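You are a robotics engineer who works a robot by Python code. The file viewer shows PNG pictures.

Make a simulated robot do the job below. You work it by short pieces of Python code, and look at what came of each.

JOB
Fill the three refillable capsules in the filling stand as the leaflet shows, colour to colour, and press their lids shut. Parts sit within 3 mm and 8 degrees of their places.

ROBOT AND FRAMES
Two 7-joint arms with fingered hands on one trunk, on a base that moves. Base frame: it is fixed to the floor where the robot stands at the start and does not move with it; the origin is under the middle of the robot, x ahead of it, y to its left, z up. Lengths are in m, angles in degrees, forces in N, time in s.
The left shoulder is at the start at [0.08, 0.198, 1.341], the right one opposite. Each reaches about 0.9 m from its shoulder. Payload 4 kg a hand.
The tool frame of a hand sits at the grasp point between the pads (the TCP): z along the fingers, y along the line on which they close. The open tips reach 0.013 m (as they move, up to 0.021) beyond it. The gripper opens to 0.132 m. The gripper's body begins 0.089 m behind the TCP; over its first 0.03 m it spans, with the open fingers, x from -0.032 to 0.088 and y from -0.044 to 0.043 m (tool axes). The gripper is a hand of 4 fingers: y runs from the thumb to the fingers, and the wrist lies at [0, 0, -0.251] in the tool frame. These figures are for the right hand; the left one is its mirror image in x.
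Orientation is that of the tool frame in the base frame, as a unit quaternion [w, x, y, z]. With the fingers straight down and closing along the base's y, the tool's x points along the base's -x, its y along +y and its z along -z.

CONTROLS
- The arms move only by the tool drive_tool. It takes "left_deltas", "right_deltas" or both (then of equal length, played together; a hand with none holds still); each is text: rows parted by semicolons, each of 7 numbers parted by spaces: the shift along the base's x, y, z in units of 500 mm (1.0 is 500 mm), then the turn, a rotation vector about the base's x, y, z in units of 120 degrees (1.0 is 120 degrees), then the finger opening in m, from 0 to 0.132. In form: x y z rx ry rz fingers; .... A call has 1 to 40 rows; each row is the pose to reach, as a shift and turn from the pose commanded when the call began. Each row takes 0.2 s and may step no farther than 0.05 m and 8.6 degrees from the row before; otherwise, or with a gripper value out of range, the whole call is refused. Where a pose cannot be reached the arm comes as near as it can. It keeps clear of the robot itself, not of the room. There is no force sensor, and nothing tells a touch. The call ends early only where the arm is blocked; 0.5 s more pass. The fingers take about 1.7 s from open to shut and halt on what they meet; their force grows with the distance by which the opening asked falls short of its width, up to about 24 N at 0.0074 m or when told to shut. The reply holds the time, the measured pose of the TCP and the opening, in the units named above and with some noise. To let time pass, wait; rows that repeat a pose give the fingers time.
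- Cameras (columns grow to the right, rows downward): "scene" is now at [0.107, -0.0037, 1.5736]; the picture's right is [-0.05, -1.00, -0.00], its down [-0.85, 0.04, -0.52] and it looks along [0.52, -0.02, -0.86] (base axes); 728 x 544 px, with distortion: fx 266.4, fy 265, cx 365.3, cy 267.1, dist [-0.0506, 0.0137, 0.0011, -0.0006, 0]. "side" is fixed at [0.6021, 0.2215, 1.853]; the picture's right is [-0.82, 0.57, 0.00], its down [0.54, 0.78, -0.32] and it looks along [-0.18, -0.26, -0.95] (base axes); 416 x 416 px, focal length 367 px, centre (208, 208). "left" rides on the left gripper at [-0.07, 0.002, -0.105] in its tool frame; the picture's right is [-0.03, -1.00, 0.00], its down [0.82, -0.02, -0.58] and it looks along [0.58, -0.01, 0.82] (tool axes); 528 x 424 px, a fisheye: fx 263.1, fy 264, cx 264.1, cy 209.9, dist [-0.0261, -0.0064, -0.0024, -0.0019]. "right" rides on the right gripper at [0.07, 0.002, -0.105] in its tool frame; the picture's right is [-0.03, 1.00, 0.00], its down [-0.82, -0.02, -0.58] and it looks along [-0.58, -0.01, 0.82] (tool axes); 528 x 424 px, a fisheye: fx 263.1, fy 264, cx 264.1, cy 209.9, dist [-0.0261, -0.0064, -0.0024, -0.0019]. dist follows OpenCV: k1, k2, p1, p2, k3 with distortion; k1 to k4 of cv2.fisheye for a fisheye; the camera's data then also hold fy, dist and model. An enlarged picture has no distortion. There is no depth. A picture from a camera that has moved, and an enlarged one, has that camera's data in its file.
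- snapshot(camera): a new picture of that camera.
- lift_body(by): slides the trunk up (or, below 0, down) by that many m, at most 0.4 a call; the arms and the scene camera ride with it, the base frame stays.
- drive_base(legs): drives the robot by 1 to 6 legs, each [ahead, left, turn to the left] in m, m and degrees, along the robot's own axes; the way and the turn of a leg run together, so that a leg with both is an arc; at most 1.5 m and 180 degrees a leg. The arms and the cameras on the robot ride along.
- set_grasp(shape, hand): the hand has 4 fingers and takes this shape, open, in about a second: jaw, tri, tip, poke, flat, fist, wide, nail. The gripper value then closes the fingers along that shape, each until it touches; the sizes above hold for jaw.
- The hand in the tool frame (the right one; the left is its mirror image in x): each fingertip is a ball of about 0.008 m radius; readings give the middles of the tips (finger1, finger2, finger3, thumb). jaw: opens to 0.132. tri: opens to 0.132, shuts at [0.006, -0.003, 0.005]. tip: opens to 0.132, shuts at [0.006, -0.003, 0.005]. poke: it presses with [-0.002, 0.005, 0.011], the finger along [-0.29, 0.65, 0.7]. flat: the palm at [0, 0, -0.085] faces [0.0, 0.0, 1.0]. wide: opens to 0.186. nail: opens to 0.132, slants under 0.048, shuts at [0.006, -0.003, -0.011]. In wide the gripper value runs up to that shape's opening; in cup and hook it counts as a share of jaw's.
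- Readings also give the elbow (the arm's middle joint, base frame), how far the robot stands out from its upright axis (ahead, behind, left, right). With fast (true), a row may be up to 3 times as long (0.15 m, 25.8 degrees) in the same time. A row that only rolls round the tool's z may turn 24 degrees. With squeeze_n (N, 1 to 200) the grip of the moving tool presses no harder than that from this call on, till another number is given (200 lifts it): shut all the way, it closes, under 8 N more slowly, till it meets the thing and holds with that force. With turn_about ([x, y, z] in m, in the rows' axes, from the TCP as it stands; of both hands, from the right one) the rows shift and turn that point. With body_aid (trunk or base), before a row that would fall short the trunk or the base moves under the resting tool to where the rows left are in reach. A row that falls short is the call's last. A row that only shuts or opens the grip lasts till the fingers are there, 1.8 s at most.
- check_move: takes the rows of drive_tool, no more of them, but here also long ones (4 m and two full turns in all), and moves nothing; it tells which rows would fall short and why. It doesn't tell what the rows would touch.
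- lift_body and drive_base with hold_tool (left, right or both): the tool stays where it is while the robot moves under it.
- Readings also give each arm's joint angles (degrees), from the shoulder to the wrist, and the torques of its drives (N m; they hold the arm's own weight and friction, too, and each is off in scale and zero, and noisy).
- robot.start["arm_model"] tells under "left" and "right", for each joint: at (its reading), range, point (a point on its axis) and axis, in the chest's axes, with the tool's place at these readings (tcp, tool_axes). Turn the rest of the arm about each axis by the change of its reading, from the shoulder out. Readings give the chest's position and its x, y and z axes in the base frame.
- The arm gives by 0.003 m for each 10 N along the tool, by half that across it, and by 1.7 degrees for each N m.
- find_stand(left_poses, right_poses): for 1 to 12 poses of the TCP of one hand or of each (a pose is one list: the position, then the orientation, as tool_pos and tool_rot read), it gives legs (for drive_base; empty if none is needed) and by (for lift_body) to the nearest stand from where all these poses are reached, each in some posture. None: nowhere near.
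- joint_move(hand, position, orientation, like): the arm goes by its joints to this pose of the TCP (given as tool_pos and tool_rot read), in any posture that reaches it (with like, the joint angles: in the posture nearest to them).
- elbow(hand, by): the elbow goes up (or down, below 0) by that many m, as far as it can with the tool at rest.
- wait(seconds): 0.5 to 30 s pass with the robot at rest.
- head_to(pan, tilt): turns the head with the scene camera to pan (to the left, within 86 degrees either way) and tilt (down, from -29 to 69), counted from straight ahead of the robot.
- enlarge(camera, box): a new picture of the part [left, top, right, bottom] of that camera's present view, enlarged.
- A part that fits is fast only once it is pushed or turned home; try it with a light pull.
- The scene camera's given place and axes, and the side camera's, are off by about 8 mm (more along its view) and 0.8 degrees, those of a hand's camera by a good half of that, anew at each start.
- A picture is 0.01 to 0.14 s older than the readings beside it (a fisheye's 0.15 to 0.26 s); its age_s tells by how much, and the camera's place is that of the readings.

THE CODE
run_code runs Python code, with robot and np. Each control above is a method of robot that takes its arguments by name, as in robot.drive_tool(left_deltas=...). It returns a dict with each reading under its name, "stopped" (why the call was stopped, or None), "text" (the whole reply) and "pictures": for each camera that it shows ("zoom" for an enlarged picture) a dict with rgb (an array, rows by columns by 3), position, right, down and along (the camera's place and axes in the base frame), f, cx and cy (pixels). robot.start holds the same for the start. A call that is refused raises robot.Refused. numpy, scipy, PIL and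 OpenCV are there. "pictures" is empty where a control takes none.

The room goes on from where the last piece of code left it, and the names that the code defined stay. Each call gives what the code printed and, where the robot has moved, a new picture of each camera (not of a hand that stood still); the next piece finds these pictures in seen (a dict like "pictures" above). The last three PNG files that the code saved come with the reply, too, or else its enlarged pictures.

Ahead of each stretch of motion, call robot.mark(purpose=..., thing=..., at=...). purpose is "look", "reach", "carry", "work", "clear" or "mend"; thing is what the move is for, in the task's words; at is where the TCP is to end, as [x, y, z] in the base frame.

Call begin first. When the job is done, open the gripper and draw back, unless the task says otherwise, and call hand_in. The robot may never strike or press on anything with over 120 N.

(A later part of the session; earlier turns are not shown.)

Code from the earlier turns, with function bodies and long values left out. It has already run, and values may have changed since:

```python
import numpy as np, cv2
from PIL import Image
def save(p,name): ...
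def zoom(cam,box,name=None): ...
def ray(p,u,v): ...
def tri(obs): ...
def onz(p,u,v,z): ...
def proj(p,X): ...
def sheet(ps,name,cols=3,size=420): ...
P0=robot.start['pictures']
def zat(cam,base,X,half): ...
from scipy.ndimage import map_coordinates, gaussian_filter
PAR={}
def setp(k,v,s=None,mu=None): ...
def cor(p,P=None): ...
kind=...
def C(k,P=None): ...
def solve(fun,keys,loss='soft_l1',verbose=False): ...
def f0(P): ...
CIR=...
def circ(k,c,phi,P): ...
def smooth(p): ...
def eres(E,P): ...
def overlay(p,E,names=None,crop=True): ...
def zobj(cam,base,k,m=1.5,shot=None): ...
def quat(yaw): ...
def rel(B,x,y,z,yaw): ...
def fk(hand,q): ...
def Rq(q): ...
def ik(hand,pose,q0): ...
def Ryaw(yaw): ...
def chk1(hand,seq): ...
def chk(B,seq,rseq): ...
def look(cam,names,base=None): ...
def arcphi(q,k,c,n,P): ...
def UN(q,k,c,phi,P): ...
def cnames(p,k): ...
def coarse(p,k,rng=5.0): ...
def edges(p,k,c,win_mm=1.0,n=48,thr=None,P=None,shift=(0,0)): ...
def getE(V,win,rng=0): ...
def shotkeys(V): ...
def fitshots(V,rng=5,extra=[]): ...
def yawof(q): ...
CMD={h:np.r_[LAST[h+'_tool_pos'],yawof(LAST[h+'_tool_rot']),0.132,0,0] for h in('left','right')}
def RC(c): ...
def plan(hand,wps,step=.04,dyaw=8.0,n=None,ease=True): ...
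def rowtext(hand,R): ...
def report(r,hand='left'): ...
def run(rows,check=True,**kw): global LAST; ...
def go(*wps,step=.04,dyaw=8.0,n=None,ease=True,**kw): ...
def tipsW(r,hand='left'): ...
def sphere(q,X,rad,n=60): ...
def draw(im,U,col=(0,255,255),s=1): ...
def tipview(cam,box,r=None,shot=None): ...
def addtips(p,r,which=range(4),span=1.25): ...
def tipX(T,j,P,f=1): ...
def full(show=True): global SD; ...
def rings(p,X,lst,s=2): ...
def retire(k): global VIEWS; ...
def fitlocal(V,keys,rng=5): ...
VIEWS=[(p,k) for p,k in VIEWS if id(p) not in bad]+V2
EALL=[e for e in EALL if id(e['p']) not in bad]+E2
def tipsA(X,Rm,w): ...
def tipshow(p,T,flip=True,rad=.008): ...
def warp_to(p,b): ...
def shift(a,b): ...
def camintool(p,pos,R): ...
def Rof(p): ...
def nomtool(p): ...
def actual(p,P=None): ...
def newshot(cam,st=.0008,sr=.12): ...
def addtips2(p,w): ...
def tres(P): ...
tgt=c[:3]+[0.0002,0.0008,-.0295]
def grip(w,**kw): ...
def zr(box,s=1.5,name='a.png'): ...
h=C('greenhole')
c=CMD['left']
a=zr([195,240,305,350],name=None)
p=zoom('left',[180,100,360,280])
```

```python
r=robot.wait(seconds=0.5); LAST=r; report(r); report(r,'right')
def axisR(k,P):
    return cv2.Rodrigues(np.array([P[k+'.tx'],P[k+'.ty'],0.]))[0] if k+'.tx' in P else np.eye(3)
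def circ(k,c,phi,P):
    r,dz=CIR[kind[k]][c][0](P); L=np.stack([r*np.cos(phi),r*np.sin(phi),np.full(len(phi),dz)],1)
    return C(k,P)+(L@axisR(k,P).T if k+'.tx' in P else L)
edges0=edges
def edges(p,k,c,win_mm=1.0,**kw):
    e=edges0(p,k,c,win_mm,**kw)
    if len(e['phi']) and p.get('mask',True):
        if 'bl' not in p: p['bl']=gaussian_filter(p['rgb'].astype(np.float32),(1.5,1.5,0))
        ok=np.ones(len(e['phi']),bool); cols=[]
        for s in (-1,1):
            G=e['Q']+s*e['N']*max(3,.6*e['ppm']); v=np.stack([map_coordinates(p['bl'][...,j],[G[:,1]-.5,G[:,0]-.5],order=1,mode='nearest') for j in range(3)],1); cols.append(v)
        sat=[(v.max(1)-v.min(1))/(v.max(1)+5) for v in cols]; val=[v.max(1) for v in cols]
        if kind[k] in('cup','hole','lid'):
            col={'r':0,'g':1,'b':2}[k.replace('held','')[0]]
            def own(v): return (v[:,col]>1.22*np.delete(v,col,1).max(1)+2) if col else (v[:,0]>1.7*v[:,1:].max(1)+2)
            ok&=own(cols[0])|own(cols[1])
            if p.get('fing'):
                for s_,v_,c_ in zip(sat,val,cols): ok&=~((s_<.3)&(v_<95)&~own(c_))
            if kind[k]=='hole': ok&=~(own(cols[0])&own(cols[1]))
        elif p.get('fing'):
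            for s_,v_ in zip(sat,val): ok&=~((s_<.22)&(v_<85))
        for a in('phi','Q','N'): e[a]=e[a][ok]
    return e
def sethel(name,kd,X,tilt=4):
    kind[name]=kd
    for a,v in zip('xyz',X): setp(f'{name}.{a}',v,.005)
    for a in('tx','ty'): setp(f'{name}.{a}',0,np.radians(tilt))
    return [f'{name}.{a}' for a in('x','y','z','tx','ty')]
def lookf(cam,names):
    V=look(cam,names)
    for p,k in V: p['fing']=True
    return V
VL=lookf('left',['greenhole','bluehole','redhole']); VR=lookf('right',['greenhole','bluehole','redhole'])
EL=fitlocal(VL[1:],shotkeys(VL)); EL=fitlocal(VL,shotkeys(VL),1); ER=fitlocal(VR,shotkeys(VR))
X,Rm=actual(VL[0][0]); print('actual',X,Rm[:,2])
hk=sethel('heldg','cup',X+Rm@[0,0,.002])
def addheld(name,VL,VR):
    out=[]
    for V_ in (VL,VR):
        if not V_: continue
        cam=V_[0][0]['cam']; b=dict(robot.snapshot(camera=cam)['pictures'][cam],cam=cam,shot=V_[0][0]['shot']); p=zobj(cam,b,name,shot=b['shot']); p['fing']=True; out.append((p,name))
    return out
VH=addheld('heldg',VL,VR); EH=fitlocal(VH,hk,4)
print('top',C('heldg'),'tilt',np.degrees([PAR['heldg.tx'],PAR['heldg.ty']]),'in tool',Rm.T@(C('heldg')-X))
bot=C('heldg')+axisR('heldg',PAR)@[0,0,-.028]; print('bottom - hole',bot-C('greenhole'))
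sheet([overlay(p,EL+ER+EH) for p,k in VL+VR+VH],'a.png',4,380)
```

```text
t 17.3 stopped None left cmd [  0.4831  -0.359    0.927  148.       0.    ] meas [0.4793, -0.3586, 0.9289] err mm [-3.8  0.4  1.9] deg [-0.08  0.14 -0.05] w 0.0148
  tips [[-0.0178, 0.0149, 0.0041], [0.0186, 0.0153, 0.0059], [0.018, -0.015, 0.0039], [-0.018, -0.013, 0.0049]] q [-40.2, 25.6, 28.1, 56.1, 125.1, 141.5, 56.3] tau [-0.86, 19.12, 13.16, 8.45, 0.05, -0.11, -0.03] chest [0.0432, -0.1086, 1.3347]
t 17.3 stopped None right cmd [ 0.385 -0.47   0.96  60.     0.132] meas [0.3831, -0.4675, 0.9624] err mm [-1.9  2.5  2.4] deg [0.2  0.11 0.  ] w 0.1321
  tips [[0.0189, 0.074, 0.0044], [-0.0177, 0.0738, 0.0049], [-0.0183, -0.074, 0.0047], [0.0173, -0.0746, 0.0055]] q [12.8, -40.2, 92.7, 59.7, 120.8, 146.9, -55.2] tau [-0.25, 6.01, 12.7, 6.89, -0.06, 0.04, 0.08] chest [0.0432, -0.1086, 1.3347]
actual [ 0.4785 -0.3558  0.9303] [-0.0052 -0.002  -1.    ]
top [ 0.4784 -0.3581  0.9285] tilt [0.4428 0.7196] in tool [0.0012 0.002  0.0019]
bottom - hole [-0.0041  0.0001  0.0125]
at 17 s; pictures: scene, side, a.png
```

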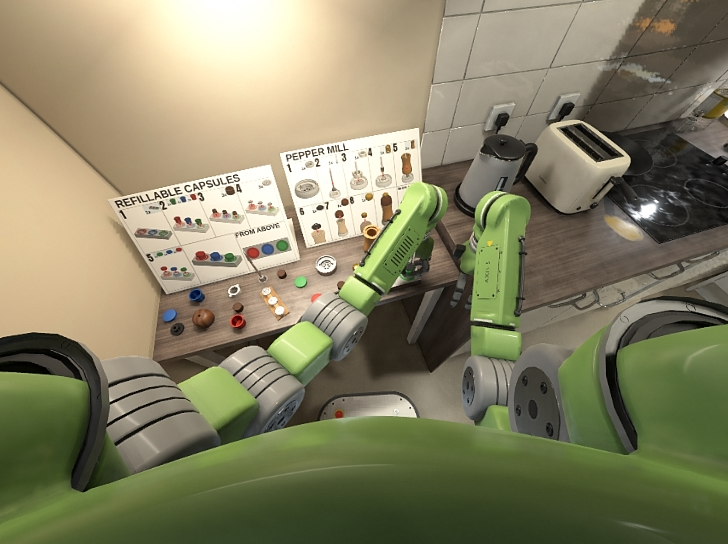

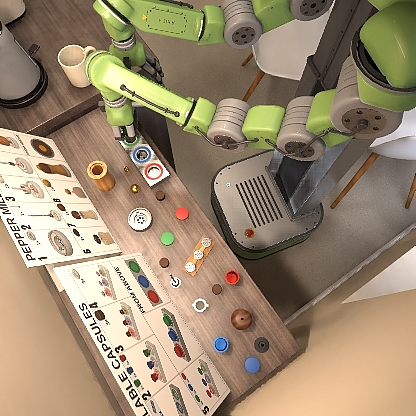

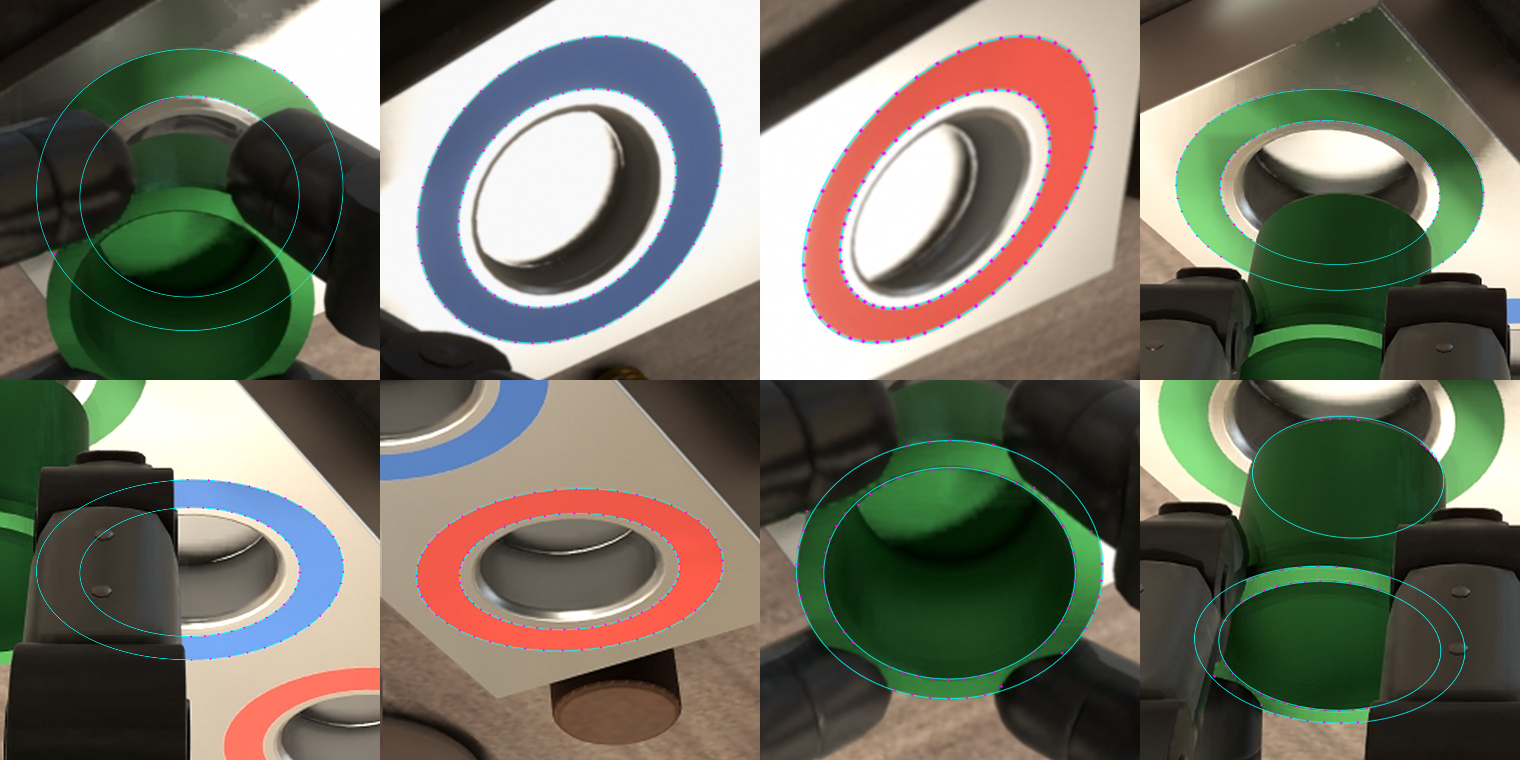

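```python
VIEWS+=VL+VR; EALL+=EL+ER
GC=np.array([.0011,.0019,0])
def settle_rows(R,n=1): return np.vstack([R]+[R[-1:]]*n)
def shiftby(d,step=.004,hold=0,**kw):
    c=CMD['left']; return run({'left':settle_rows(plan('left',[tuple(c[:3]+np.array(d))],step=step),hold)},**kw)
def measure_held(name,kd,intool,depth,target,refsL,refsR,show='a.png',tilt=4,rng=3,useR=True):
    VL=lookf('left',refsL); VR=lookf('right',refsR) if refsR else []
    EL=fitlocal(VL,shotkeys(VL),3); ER=fitlocal(VR,shotkeys(VR),3) if VR else []
    X,Rm=actual(VL[0][0]); hk=sethel(name,kd,X+Rm@np.array(intool),tilt)
    VH=addheld(name,VL,VR if useR else []); EH=fitlocal(VH,hk,rng)
    bot=C(name)+axisR(name,PAR)@[0,0,-depth]; d=bot-target
    print('actual',X,'-cmd',np.round((X-CMD['left'][:3])*1000,1),'axis',Rm[:,2],'| held top',C(name),'tilt',np.round(np.degrees([PAR[name+'.tx'],PAR[name+'.ty']]),1),'in tool',np.round(Rm.T@(C(name)-X)*1000,1),'| bottom-target mm',np.round(d*1000,1),'n',[len(e['phi']) for e in EH],'rms',round(float(np.sqrt(np.mean(eres(EH,PAR)**2))),2))
    if show: sheet([overlay(p,EL+ER+EH) for p,k in VH+VL+VR],show,4,380)
    return d,Rm.T@(C(name)-X),(VL,VR,EL,ER,VH,EH)
r=shiftby([.0041,0,-.0095])
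d,it,_=measure_held('heldg','cup',[.0012,.002,.0019],.028,C('greenhole'),['bluehole','redhole','greenhole'],['greenhole','redhole'])
```

```text
t 18.6 stopped None left cmd [  0.4872  -0.359    0.9175 148.       0.    ] meas [0.4857, -0.3598, 0.9183] err mm [-1.5 -0.8  0.8] deg [-0.08  0.14 -0.05] w 0.0119
  tips [[-0.0179, 0.0105, 0.0032], [0.0178, 0.0099, 0.0028], [0.0183, -0.0092, 0.0024], [-0.018, -0.0107, 0.003]] q [-39.8, 26.9, 25.6, 55.8, 127.4, 138.4, 58.1] tau [-1.34, 19.2, 13.19, 8.83, 0.06, -0.12, -0.02] chest [0.0433, -0.1085, 1.3347]
actual [ 0.4844 -0.3559  0.9203] -cmd [-2.8  3.1  2.8] axis [-0.0046 -0.0023 -1.    ] | held top [ 0.4866 -0.3604  0.9168] tilt [-4.6 -0.9] in tool [4.3 2.7 3.6] | bottom-target mm [ 4.9 -4.6  0.8] n [18, 28, 0, 1, 4] rms 2.18
at 19 s; pictures: scene, left, side, a.png
```

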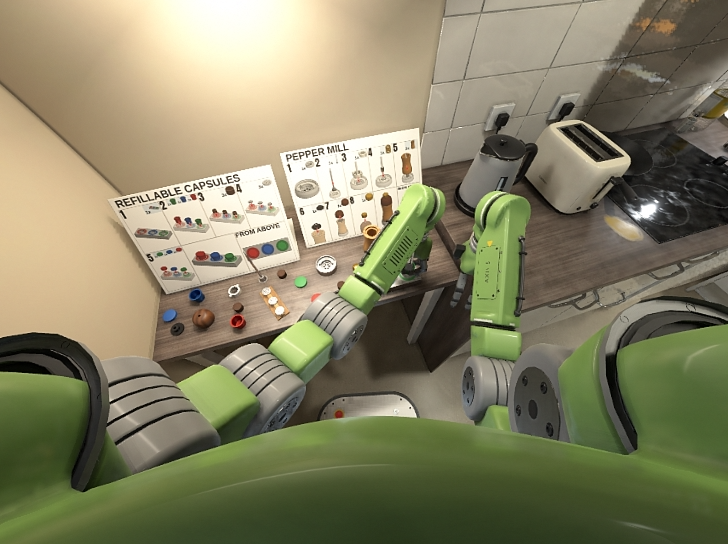

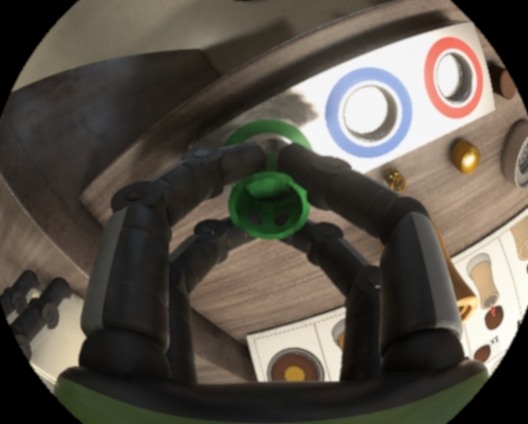

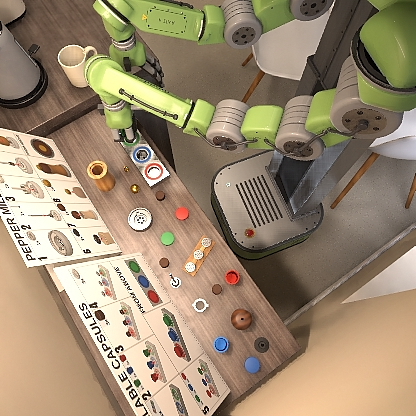

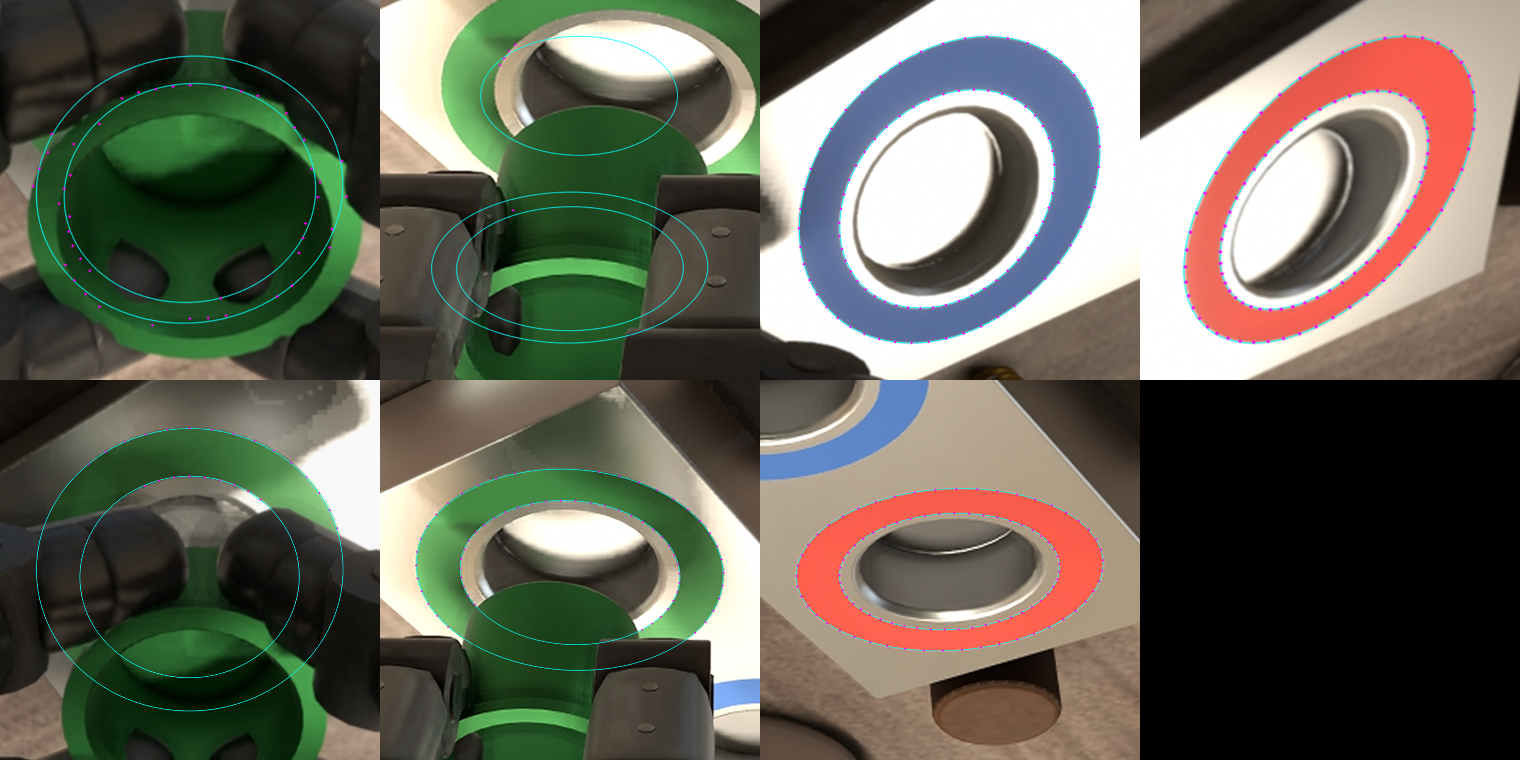

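```python
d,it,_=measure_held('heldg','cup',[.0012,.002,-.005],.028,C('greenhole'),['bluehole','redhole','greenhole'],['greenhole','redhole'],rng=4)
a=zr([195,240,305,350],name='b.png')
```

```text
actual [ 0.4844 -0.3559  0.9204] -cmd [-2.8  3.2  2.9] axis [-0.0045 -0.0024 -1.    ] | held top [ 0.4845 -0.3588  0.9279] tilt [ 1.7 -0. ] in tool [ 1.6  2.5 -7.5] | bottom-target mm [ 2.4  0.  11.9] n [25, 48, 13, 23, 4] rms 0.63
at 19 s; pictures: a.png, b.png
```

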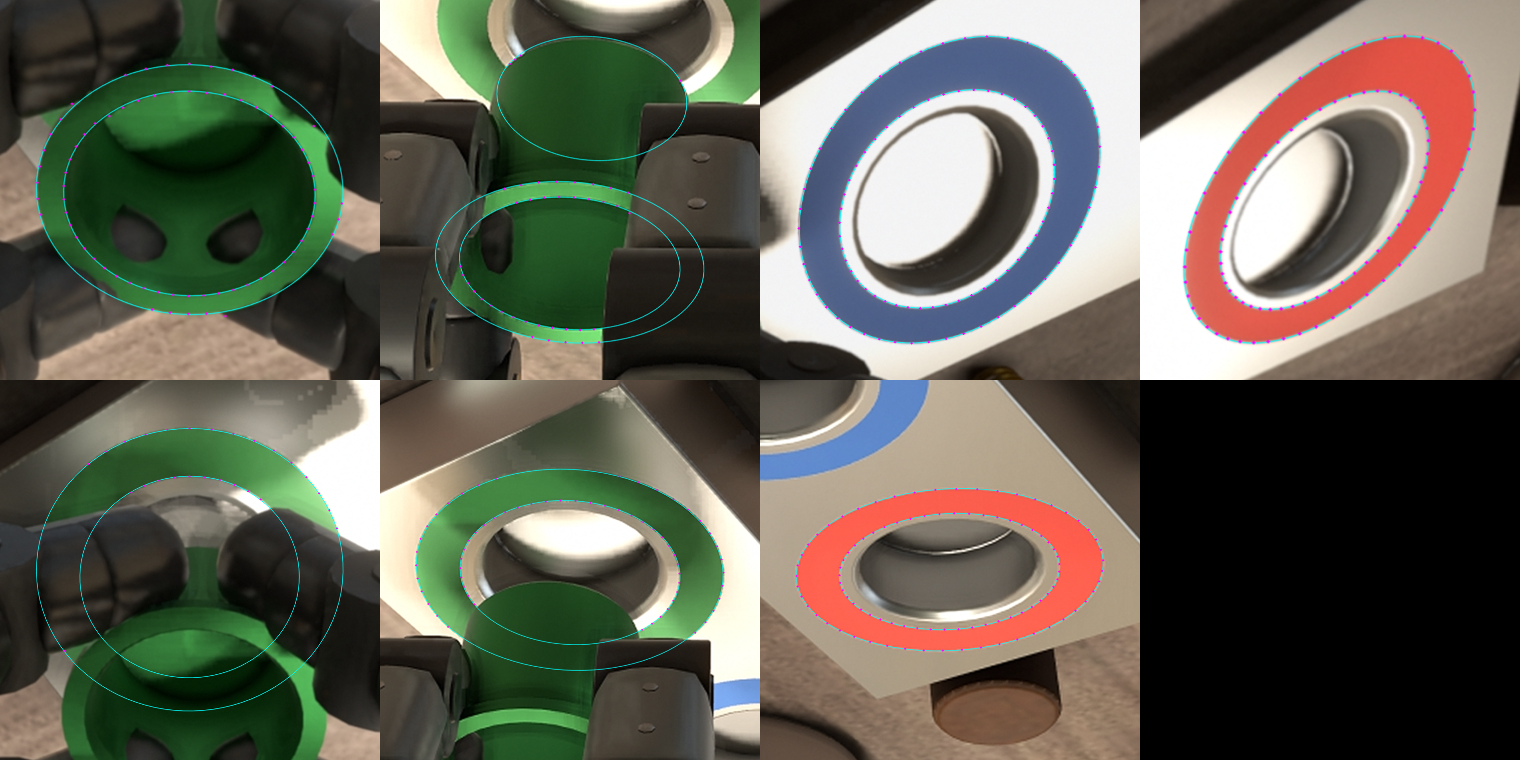

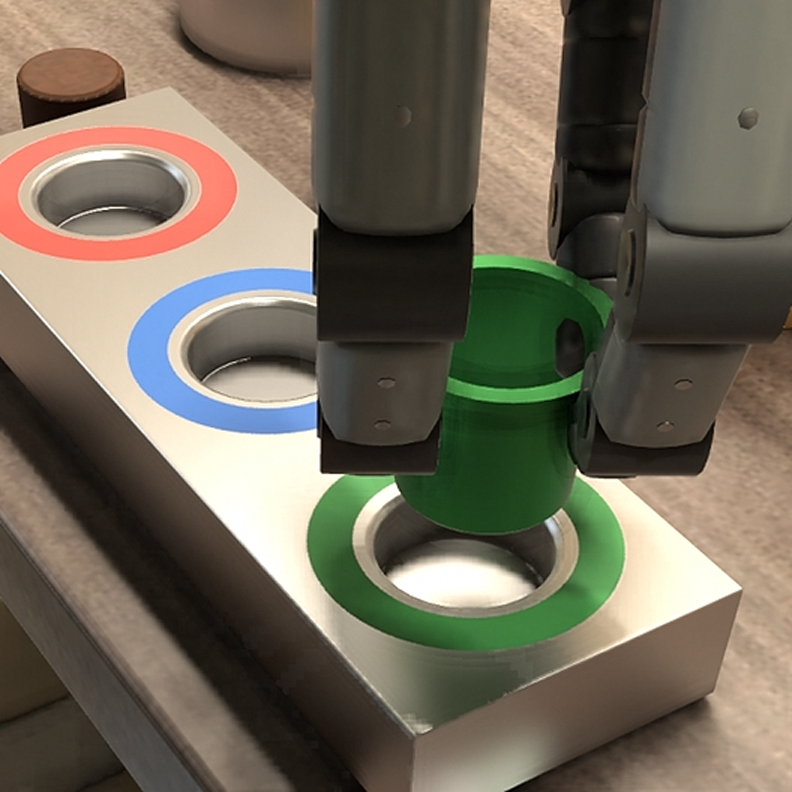

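```python
c=CMD['left']
robot.mark(purpose='carry',thing='green capsule',at=[float(c[0]-.0015),float(c[1]),float(c[2]-.0172)])
r=go((c[0]-.0015,c[1],c[2]-.005),(c[0]-.0015,c[1],c[2]-.0172),step=.004)
d,it,_=measure_held('heldg','cup',[.0016,.0025,-.0075],.028,C('greenhole'),['bluehole','redhole'],['greenhole','redhole'],rng=4,show=None)
a=zr([195,240,305,350],name='b.png')
```

```text
t 20.3 stopped None left cmd [  0.4857  -0.359    0.9003 148.       0.    ] meas [0.4845, -0.358, 0.9018] err mm [-1.2  1.   1.5] deg [-0.08  0.14 -0.05] w 0.0117
  tips [[-0.0179, 0.0105, 0.0032], [0.0178, 0.0099, 0.0028], [0.0183, -0.0092, 0.0024], [-0.018, -0.0107, 0.003]] q [-39.9, 27.1, 22.7, 56.2, 130.2, 134.4, 61.0] tau [-1.01, 19.11, 13.2, 8.73, -0.01, -0.29, 0.01] chest [0.0432, -0.1083, 1.3347]
actual [ 0.4831 -0.3555  0.9017] -cmd [-2.7  3.6  1.4] axis [-0.0038 -0.0007 -1.    ] | held top [ 0.4818 -0.358   0.9115] tilt [2.5 2.7] in tool [ 0.2  2.8 -9.8] | bottom-target mm [-1.6  1.3 -4.5] n [23, 43, 10, 20, 16] rms 1.57
at 20 s; pictures: scene, left, side, b.png
```

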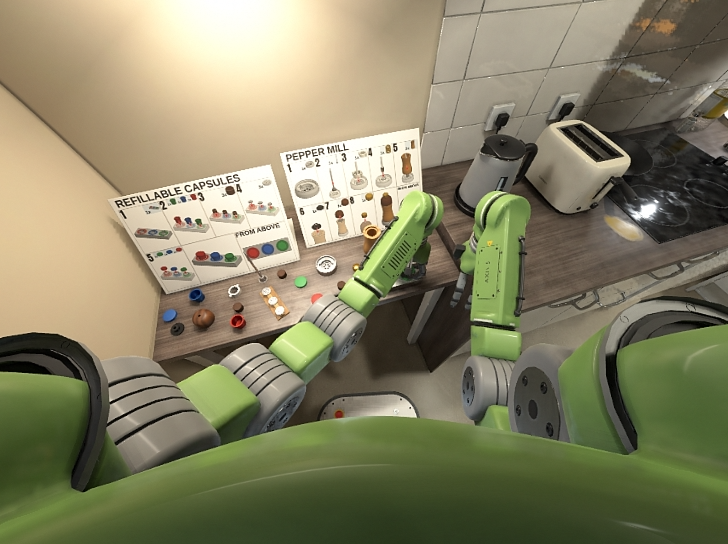

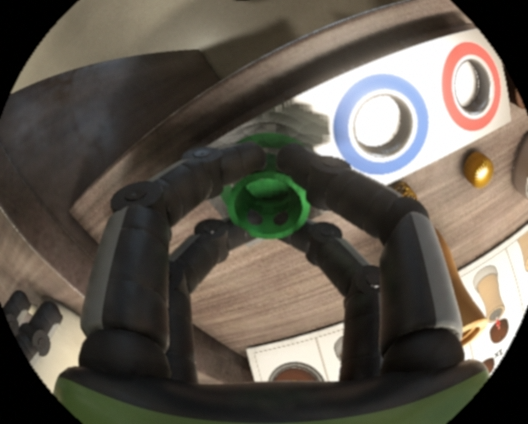

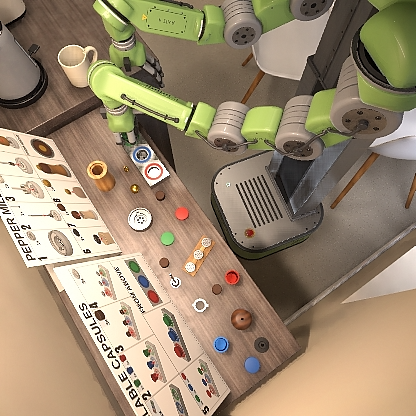

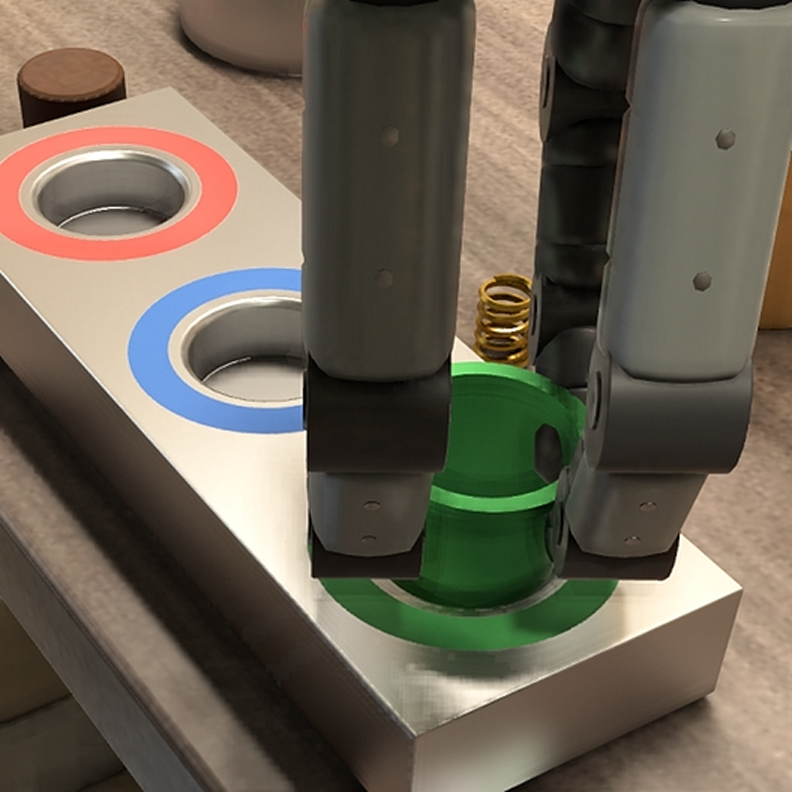

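```python
def rows(lst):
    c=CMD['left']; return np.array([[c[0]+dx,c[1]+dy,c[2]+dz,c[3],w,c[5],c[6]] for dx,dy,dz,w in lst])
c=CMD['left']; robot.mark(purpose='clear',thing='green capsule',at=[float(c[0]),float(c[1]),float(c[2]+.003)])
r=run({'left':rows([(0,0,.001,.016),(0,0,.002,.021),(0,0,.003,.028),(0,0,.003,.036),(0,0,.003,.044)])})
a=zr([195,240,305,350],name='b.png')
```

```text
t 22.0 stopped None left cmd [  0.4857  -0.359    0.9033 148.       0.044 ] meas [0.4842, -0.3577, 0.9047] err mm [-1.5  1.3  1.4] deg [-0.08  0.14 -0.05] w 0.0444
  tips [[-0.0174, 0.0301, 0.0052], [0.0178, 0.029, 0.0046], [0.018, -0.0294, 0.0053], [-0.0177, -0.0306, 0.0054]] q [-39.8, 26.9, 23.3, 56.3, 129.6, 135.3, 60.4] tau [-1.21, 19.4, 12.8, 8.52, 0.08, -0.15, -0.01] chest [0.0433, -0.1084, 1.3347]
at 22 s; pictures: scene, left, side, b.png
```

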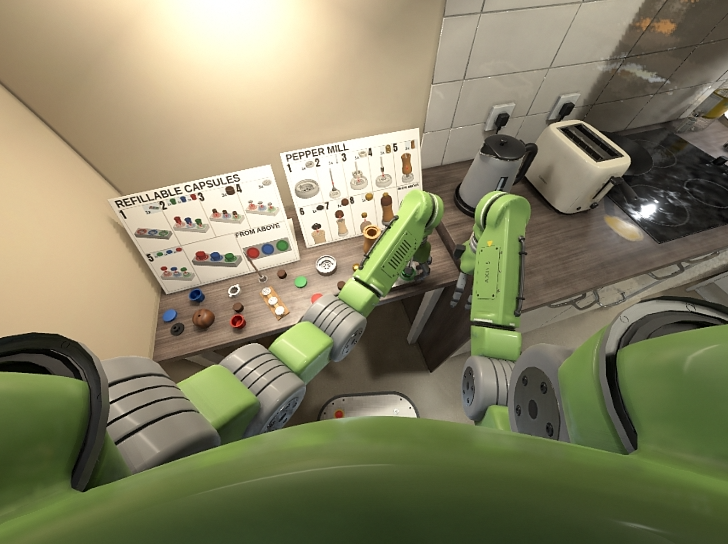

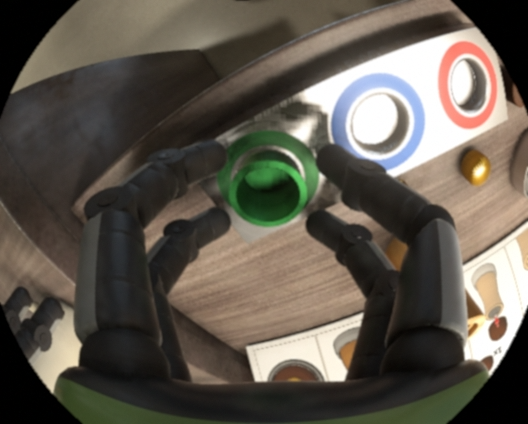

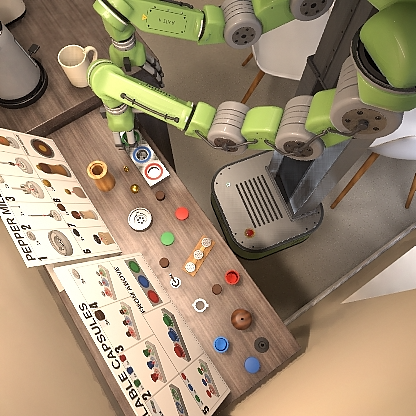

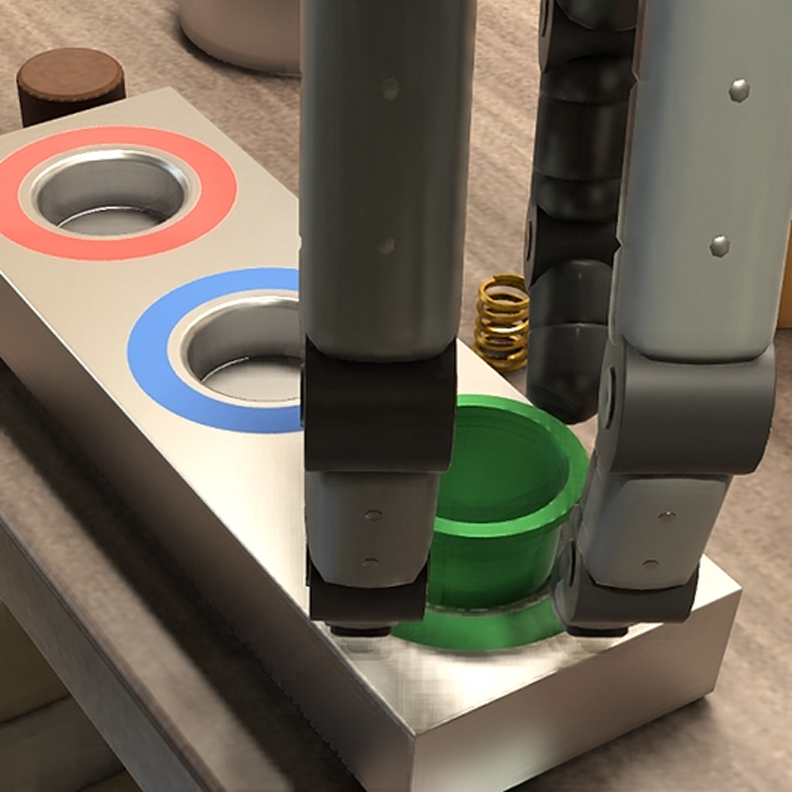

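```python
X,Rm=None,None
d,it,_=measure_held('heldg','cup',[.000,.0025,.002],.028,C('greenhole'),['bluehole','redhole','greenhole'],['greenhole','redhole'],rng=4)
print(C('heldg')-C('greenhole'))
```

```text
actual [ 0.4831 -0.3553  0.9053] -cmd [-2.6  3.7  2. ] axis [-0.005  -0.0021 -1.    ] | held top [ 0.4825 -0.3581  0.9038] tilt [0.3 0.3] in tool [1.  2.7 1.6] | bottom-target mm [  0.2   0.  -12.3] n [46, 48, 21, 29, 9] rms 0.7
[ 0.0004 -0.0001  0.0157]
at 22 s; pictures: a.png
```

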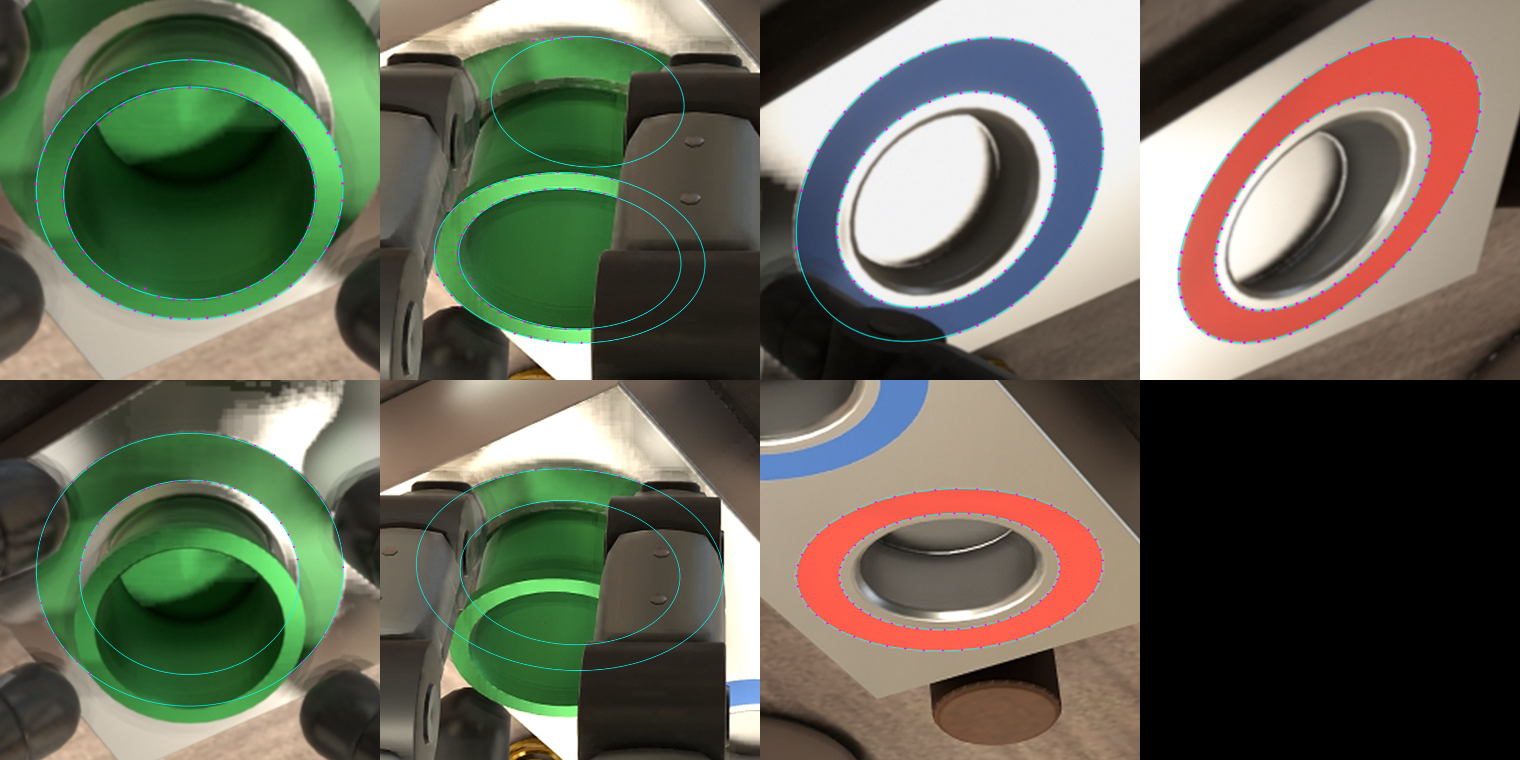

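```python
VIEWS+=_[0]+_[1]; EALL+=_[2]+_[3]
kind['gseat']='cup'; PAR['gseat.x'],PAR['gseat.y'],PAR['gseat.z']=C('heldg')
c=CMD['left']; b=C('bcup')
robot.mark(purpose='reach',thing='blue capsule',at=[float(b[0]),float(b[1]),.893])
r=go((c[0],c[1],.928,148),(.487,-.31,.955,152),(.495,-.1,.958,168),(.505,.12,.958,180),(b[0]-.004,b[1]-.008,.945,180),(b[0],b[1],.922,180),step=.042)
```

```text
t 26.9 stopped None left cmd [  0.595    0.2675   0.922  180.       0.044 ] meas [0.5962, 0.2683, 0.9235] err mm [1.2 0.8 1.5] deg [-0.23 -0.23 -0.23] w 0.0449
  tips [[-0.0174, 0.0301, 0.0052], [0.0178, 0.029, 0.0046], [0.0179, -0.0303, 0.0036], [-0.0177, -0.0306, 0.0054]] q [38.2, 5.1, 47.5, 53.3, 130.4, 134.1, 14.9] tau [-1.32, 15.6, 12.73, 8.61, -0.03, -0.15, 0.02] chest [0.0441, -0.1058, 1.367]
at 27 s; pictures: scene, left, side
```

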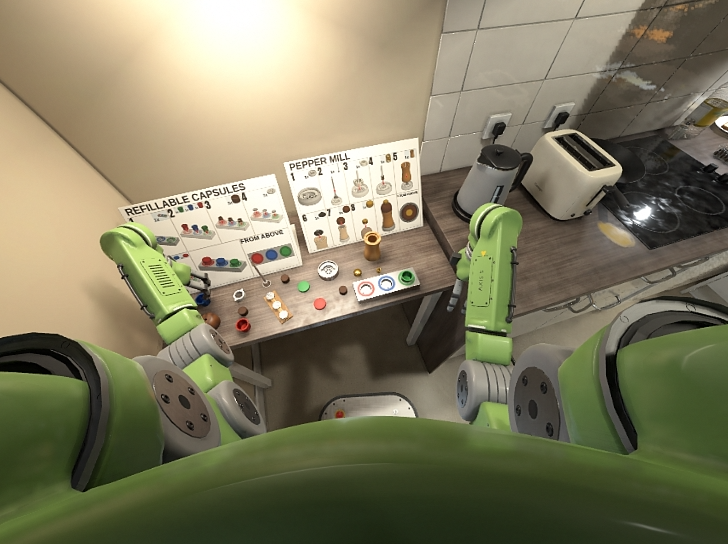

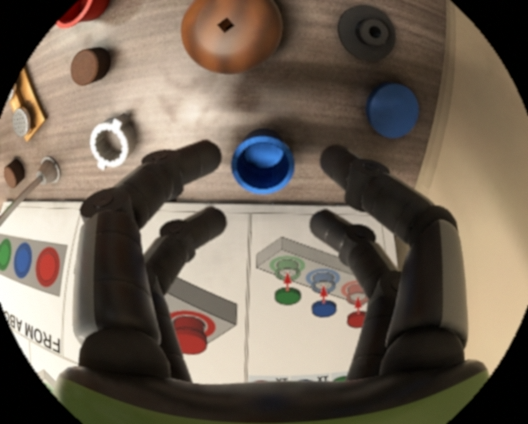

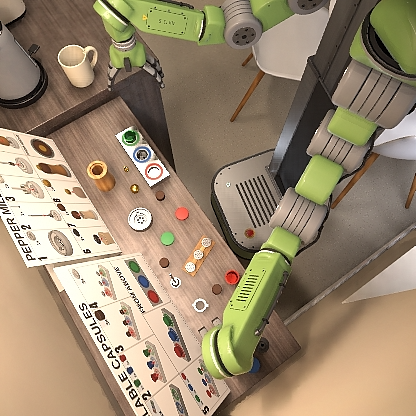

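```python
def measure_part(k,refs,show='a.png',keep=True):
    global VIEWS,EALL
    V=lookf('left',[k]+refs); E=fitlocal(V,shotkeys(V),5); X,Rm=actual(V[0][0])
    # the part alone, seen from the hand
    old={a:PAR[f'{k}.{a}'] for a in 'xy'}; E1=fitlocal(V[:1],[k+'.x',k+'.y'],1); Y=C(k).copy()
    for a in 'xy': PAR[f'{k}.{a}']=old[a]
    G=X+Rm@GC; print('actual',X,'-cmd',np.round((X-CMD['left'][:3])*1000,1),'axis',Rm[:,2],'| part top - grasp centre mm',np.round((Y-G)*1000,1),'map',C(k),'seen',Y,'rms',round(float(np.sqrt(np.mean(eres(E,PAR)**2))),2))
    if keep: VIEWS+=V; EALL+=E
    if show: sheet([overlay(p,E) for p,j in V],show,4,380)
    return Y-G,V
d,V=measure_part('bcup',['blid','puck3'])
s=V[0][0]['shot']
pw=zoom('left',[340,10,480,200]); pw['cam']='left'; pw['shot']=s; save(pw,'b.png')
ps=zoom('side',[180,260,330,410]); ps['cam']='side'; ph=zoom('scene',[80,210,230,350]); ph['cam']='scene'; sheet([ps,ph],'c.png',2,760)
```

```text
actual [0.5941 0.2733 0.9234] -cmd [-1.   5.7  1.4] axis [-0.0003 -0.0025 -1.    ] | part top - grasp centre mm [ -0.1  -3.8 -33.5] map [0.595  0.2675 0.8899] seen [0.595  0.2675 0.8899] rms 0.48
at 27 s; pictures: a.png, b.png, c.png
```

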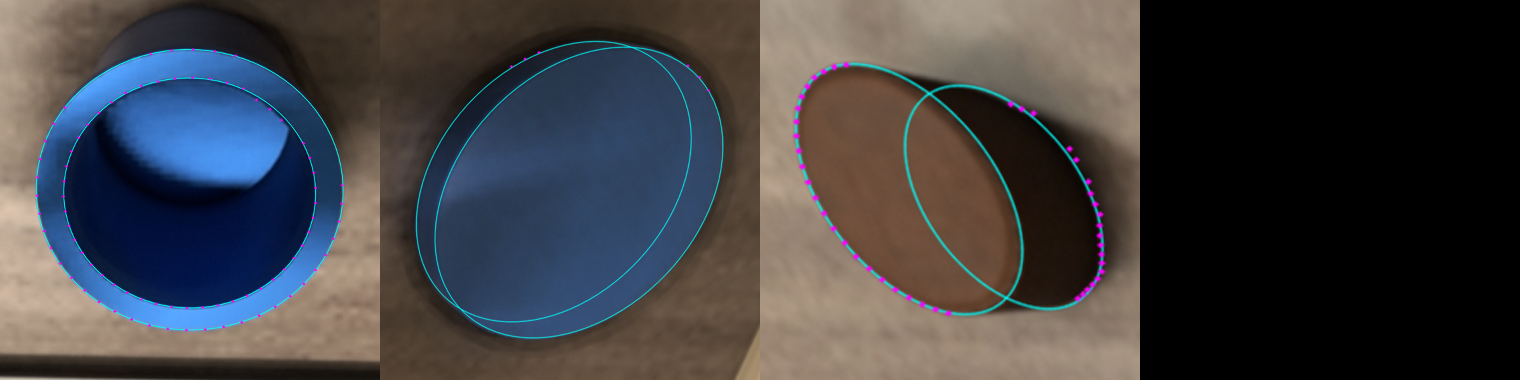

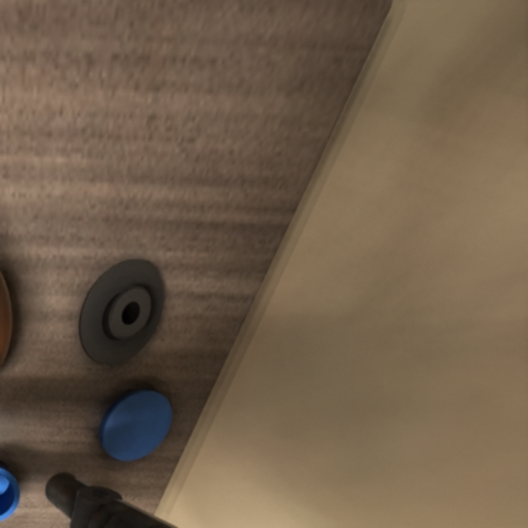

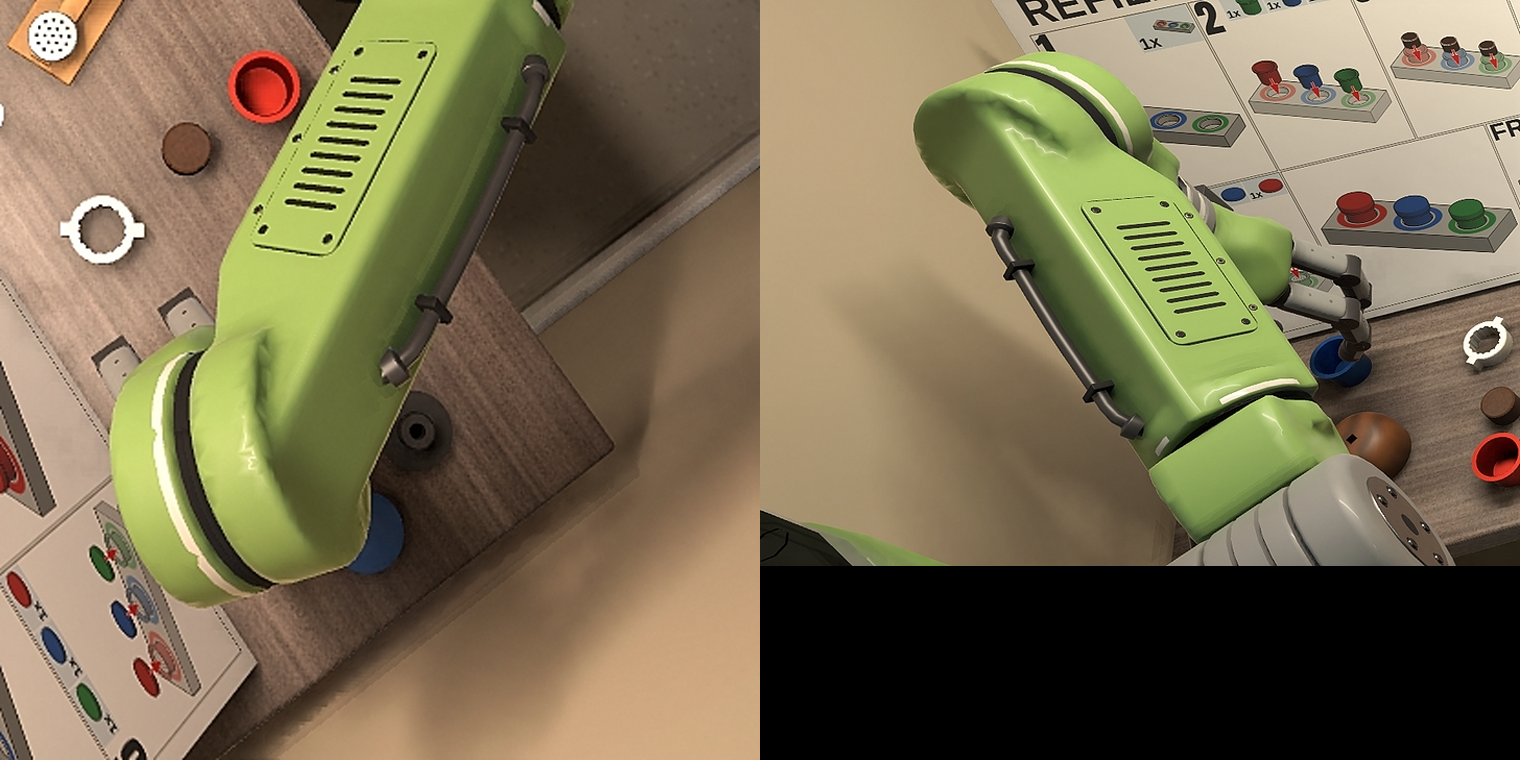

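```python
q=cor(ps); f=416/760
print('table edge',[onz(q,u*f,v*f,PAR['table']) for u,v in((613,447),(215,757))])
print('skirting foot',[onz(q,u*f,v*f,0) for u,v in((525,312),(758,160))],'top',[onz(q,u*f,v*f,.08) for u,v in((538,334),(758,188))])
print('wrist',[onz(q,u*f,v*f,z) for u,v,z in((362,545,1.2),(340,570,1.2),(372,480,1.2),(275,590,1.17),(200,607,1.17),(112,430,1.17))])
q=cor(pw); print('edge from hand',[onz(q,u,v,PAR['table']) for u,v in((390,5),(158,510))])
# room corner from the two scene pictures
b0=cor(dict(P0['scene'],shot='S1')); b1=cor(dict(seen['scene'],cam='scene'))
pc=zoom('scene',[0,60,150,230]); pc['cam']='scene'; save(pc,'a.png')
p0=P0['scene']['rgb'][0:200,120:270]; Image.fromarray(cv2.resize(p0,None,fx=4,fy=4,interpolation=cv2.INTER_CUBIC)).save('b.png')
```

```text
table edge [array([0.4326, 0.392 , 0.8619]), array([0.6775, 0.3911, 0.8619])]
skirting foot [array([0.2785, 0.3964, 0.    ]), array([0.0018, 0.4149, 0.    ])] top [array([0.2946, 0.4108, 0.08  ]), array([0.0444, 0.4262, 0.08  ])]
wrist [array([0.5766, 0.3112, 1.2   ]), array([0.587 , 0.3131, 1.2   ]), array([0.562 , 0.2972, 1.2   ]), array([0.6082, 0.3096, 1.17  ]), array([0.6322, 0.2994, 1.17  ]), array([0.6249, 0.236 , 1.17  ])]
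edge from hand [array([0.4327, 0.3919, 0.8619]), array([0.6163, 0.3932, 0.8619])]
at 27 s; pictures: a.png, b.png
```

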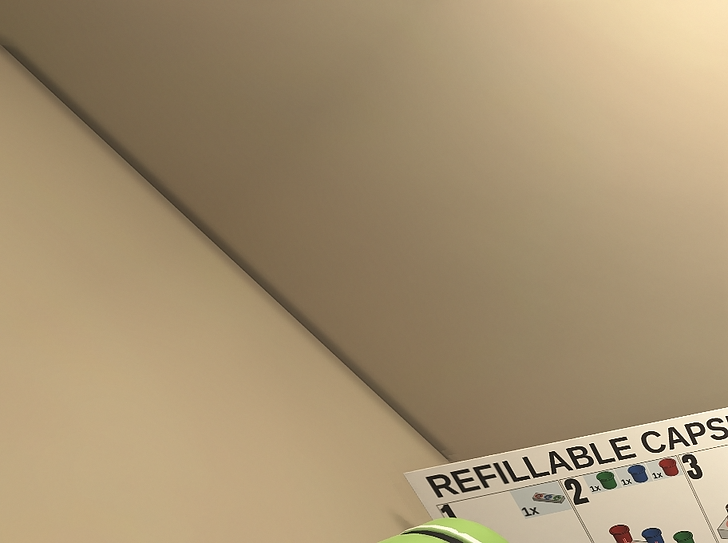

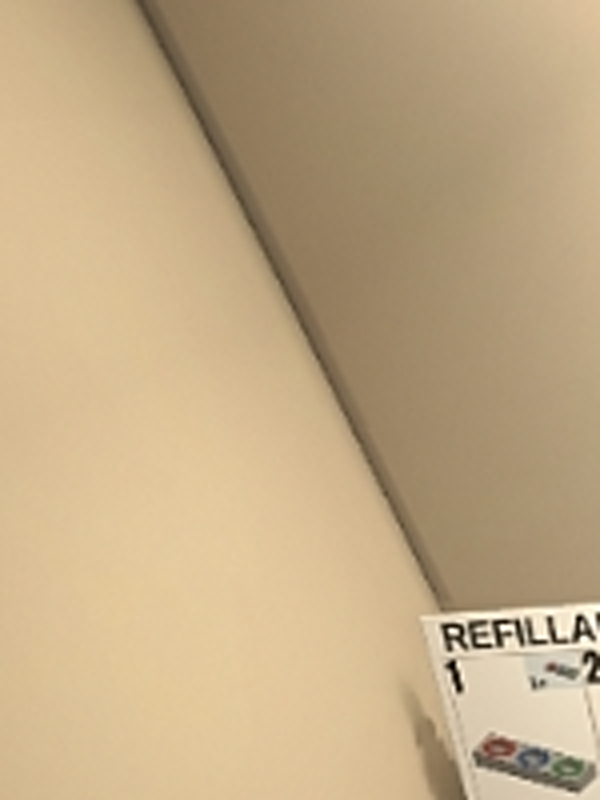

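```python
def sink(d,dz,step=.005,lat=1.0,**kw):
    c=CMD['left']; x,y=c[0]+d[0]*lat,c[1]+d[1]*lat
    return go((x,y,c[2]+min(-.002,dz*.3)),(x,y,c[2]+dz),step=step,**kw)
r=sink(d,d[2]+.0025,lat=.8)
d,V=measure_part('bcup',['puck3'],keep=False,show=None)
```

```text
t 28.9 stopped None left cmd [  0.595    0.2645   0.891  180.       0.044 ] meas [0.5949, 0.2666, 0.8922] err mm [-0.1  2.1  1.2] deg [-0.23 -0.23 -0.23] w 0.0449
  tips [[-0.0174, 0.0301, 0.0052], [0.0178, 0.029, 0.0046], [0.0179, -0.0303, 0.0036], [-0.0177, -0.0306, 0.0054]] q [37.9, 6.0, 42.2, 54.1, 134.5, 128.0, 19.3] tau [-1.02, 16.12, 12.56, 8.46, 0.11, -0.21, -0.03] chest [0.0441, -0.1059, 1.367]
actual [0.594  0.268  0.8933] -cmd [-0.9  3.6  2.4] axis [ 0.     -0.0023 -1.    ] | part top - grasp centre mm [-0.1  1.4 -3.5] map [0.595  0.2675 0.8899] seen [0.595  0.2675 0.8899] rms 0.6
at 29 s; pictures: scene, left, side, 355_zoom.png, 356_zoom.png
```

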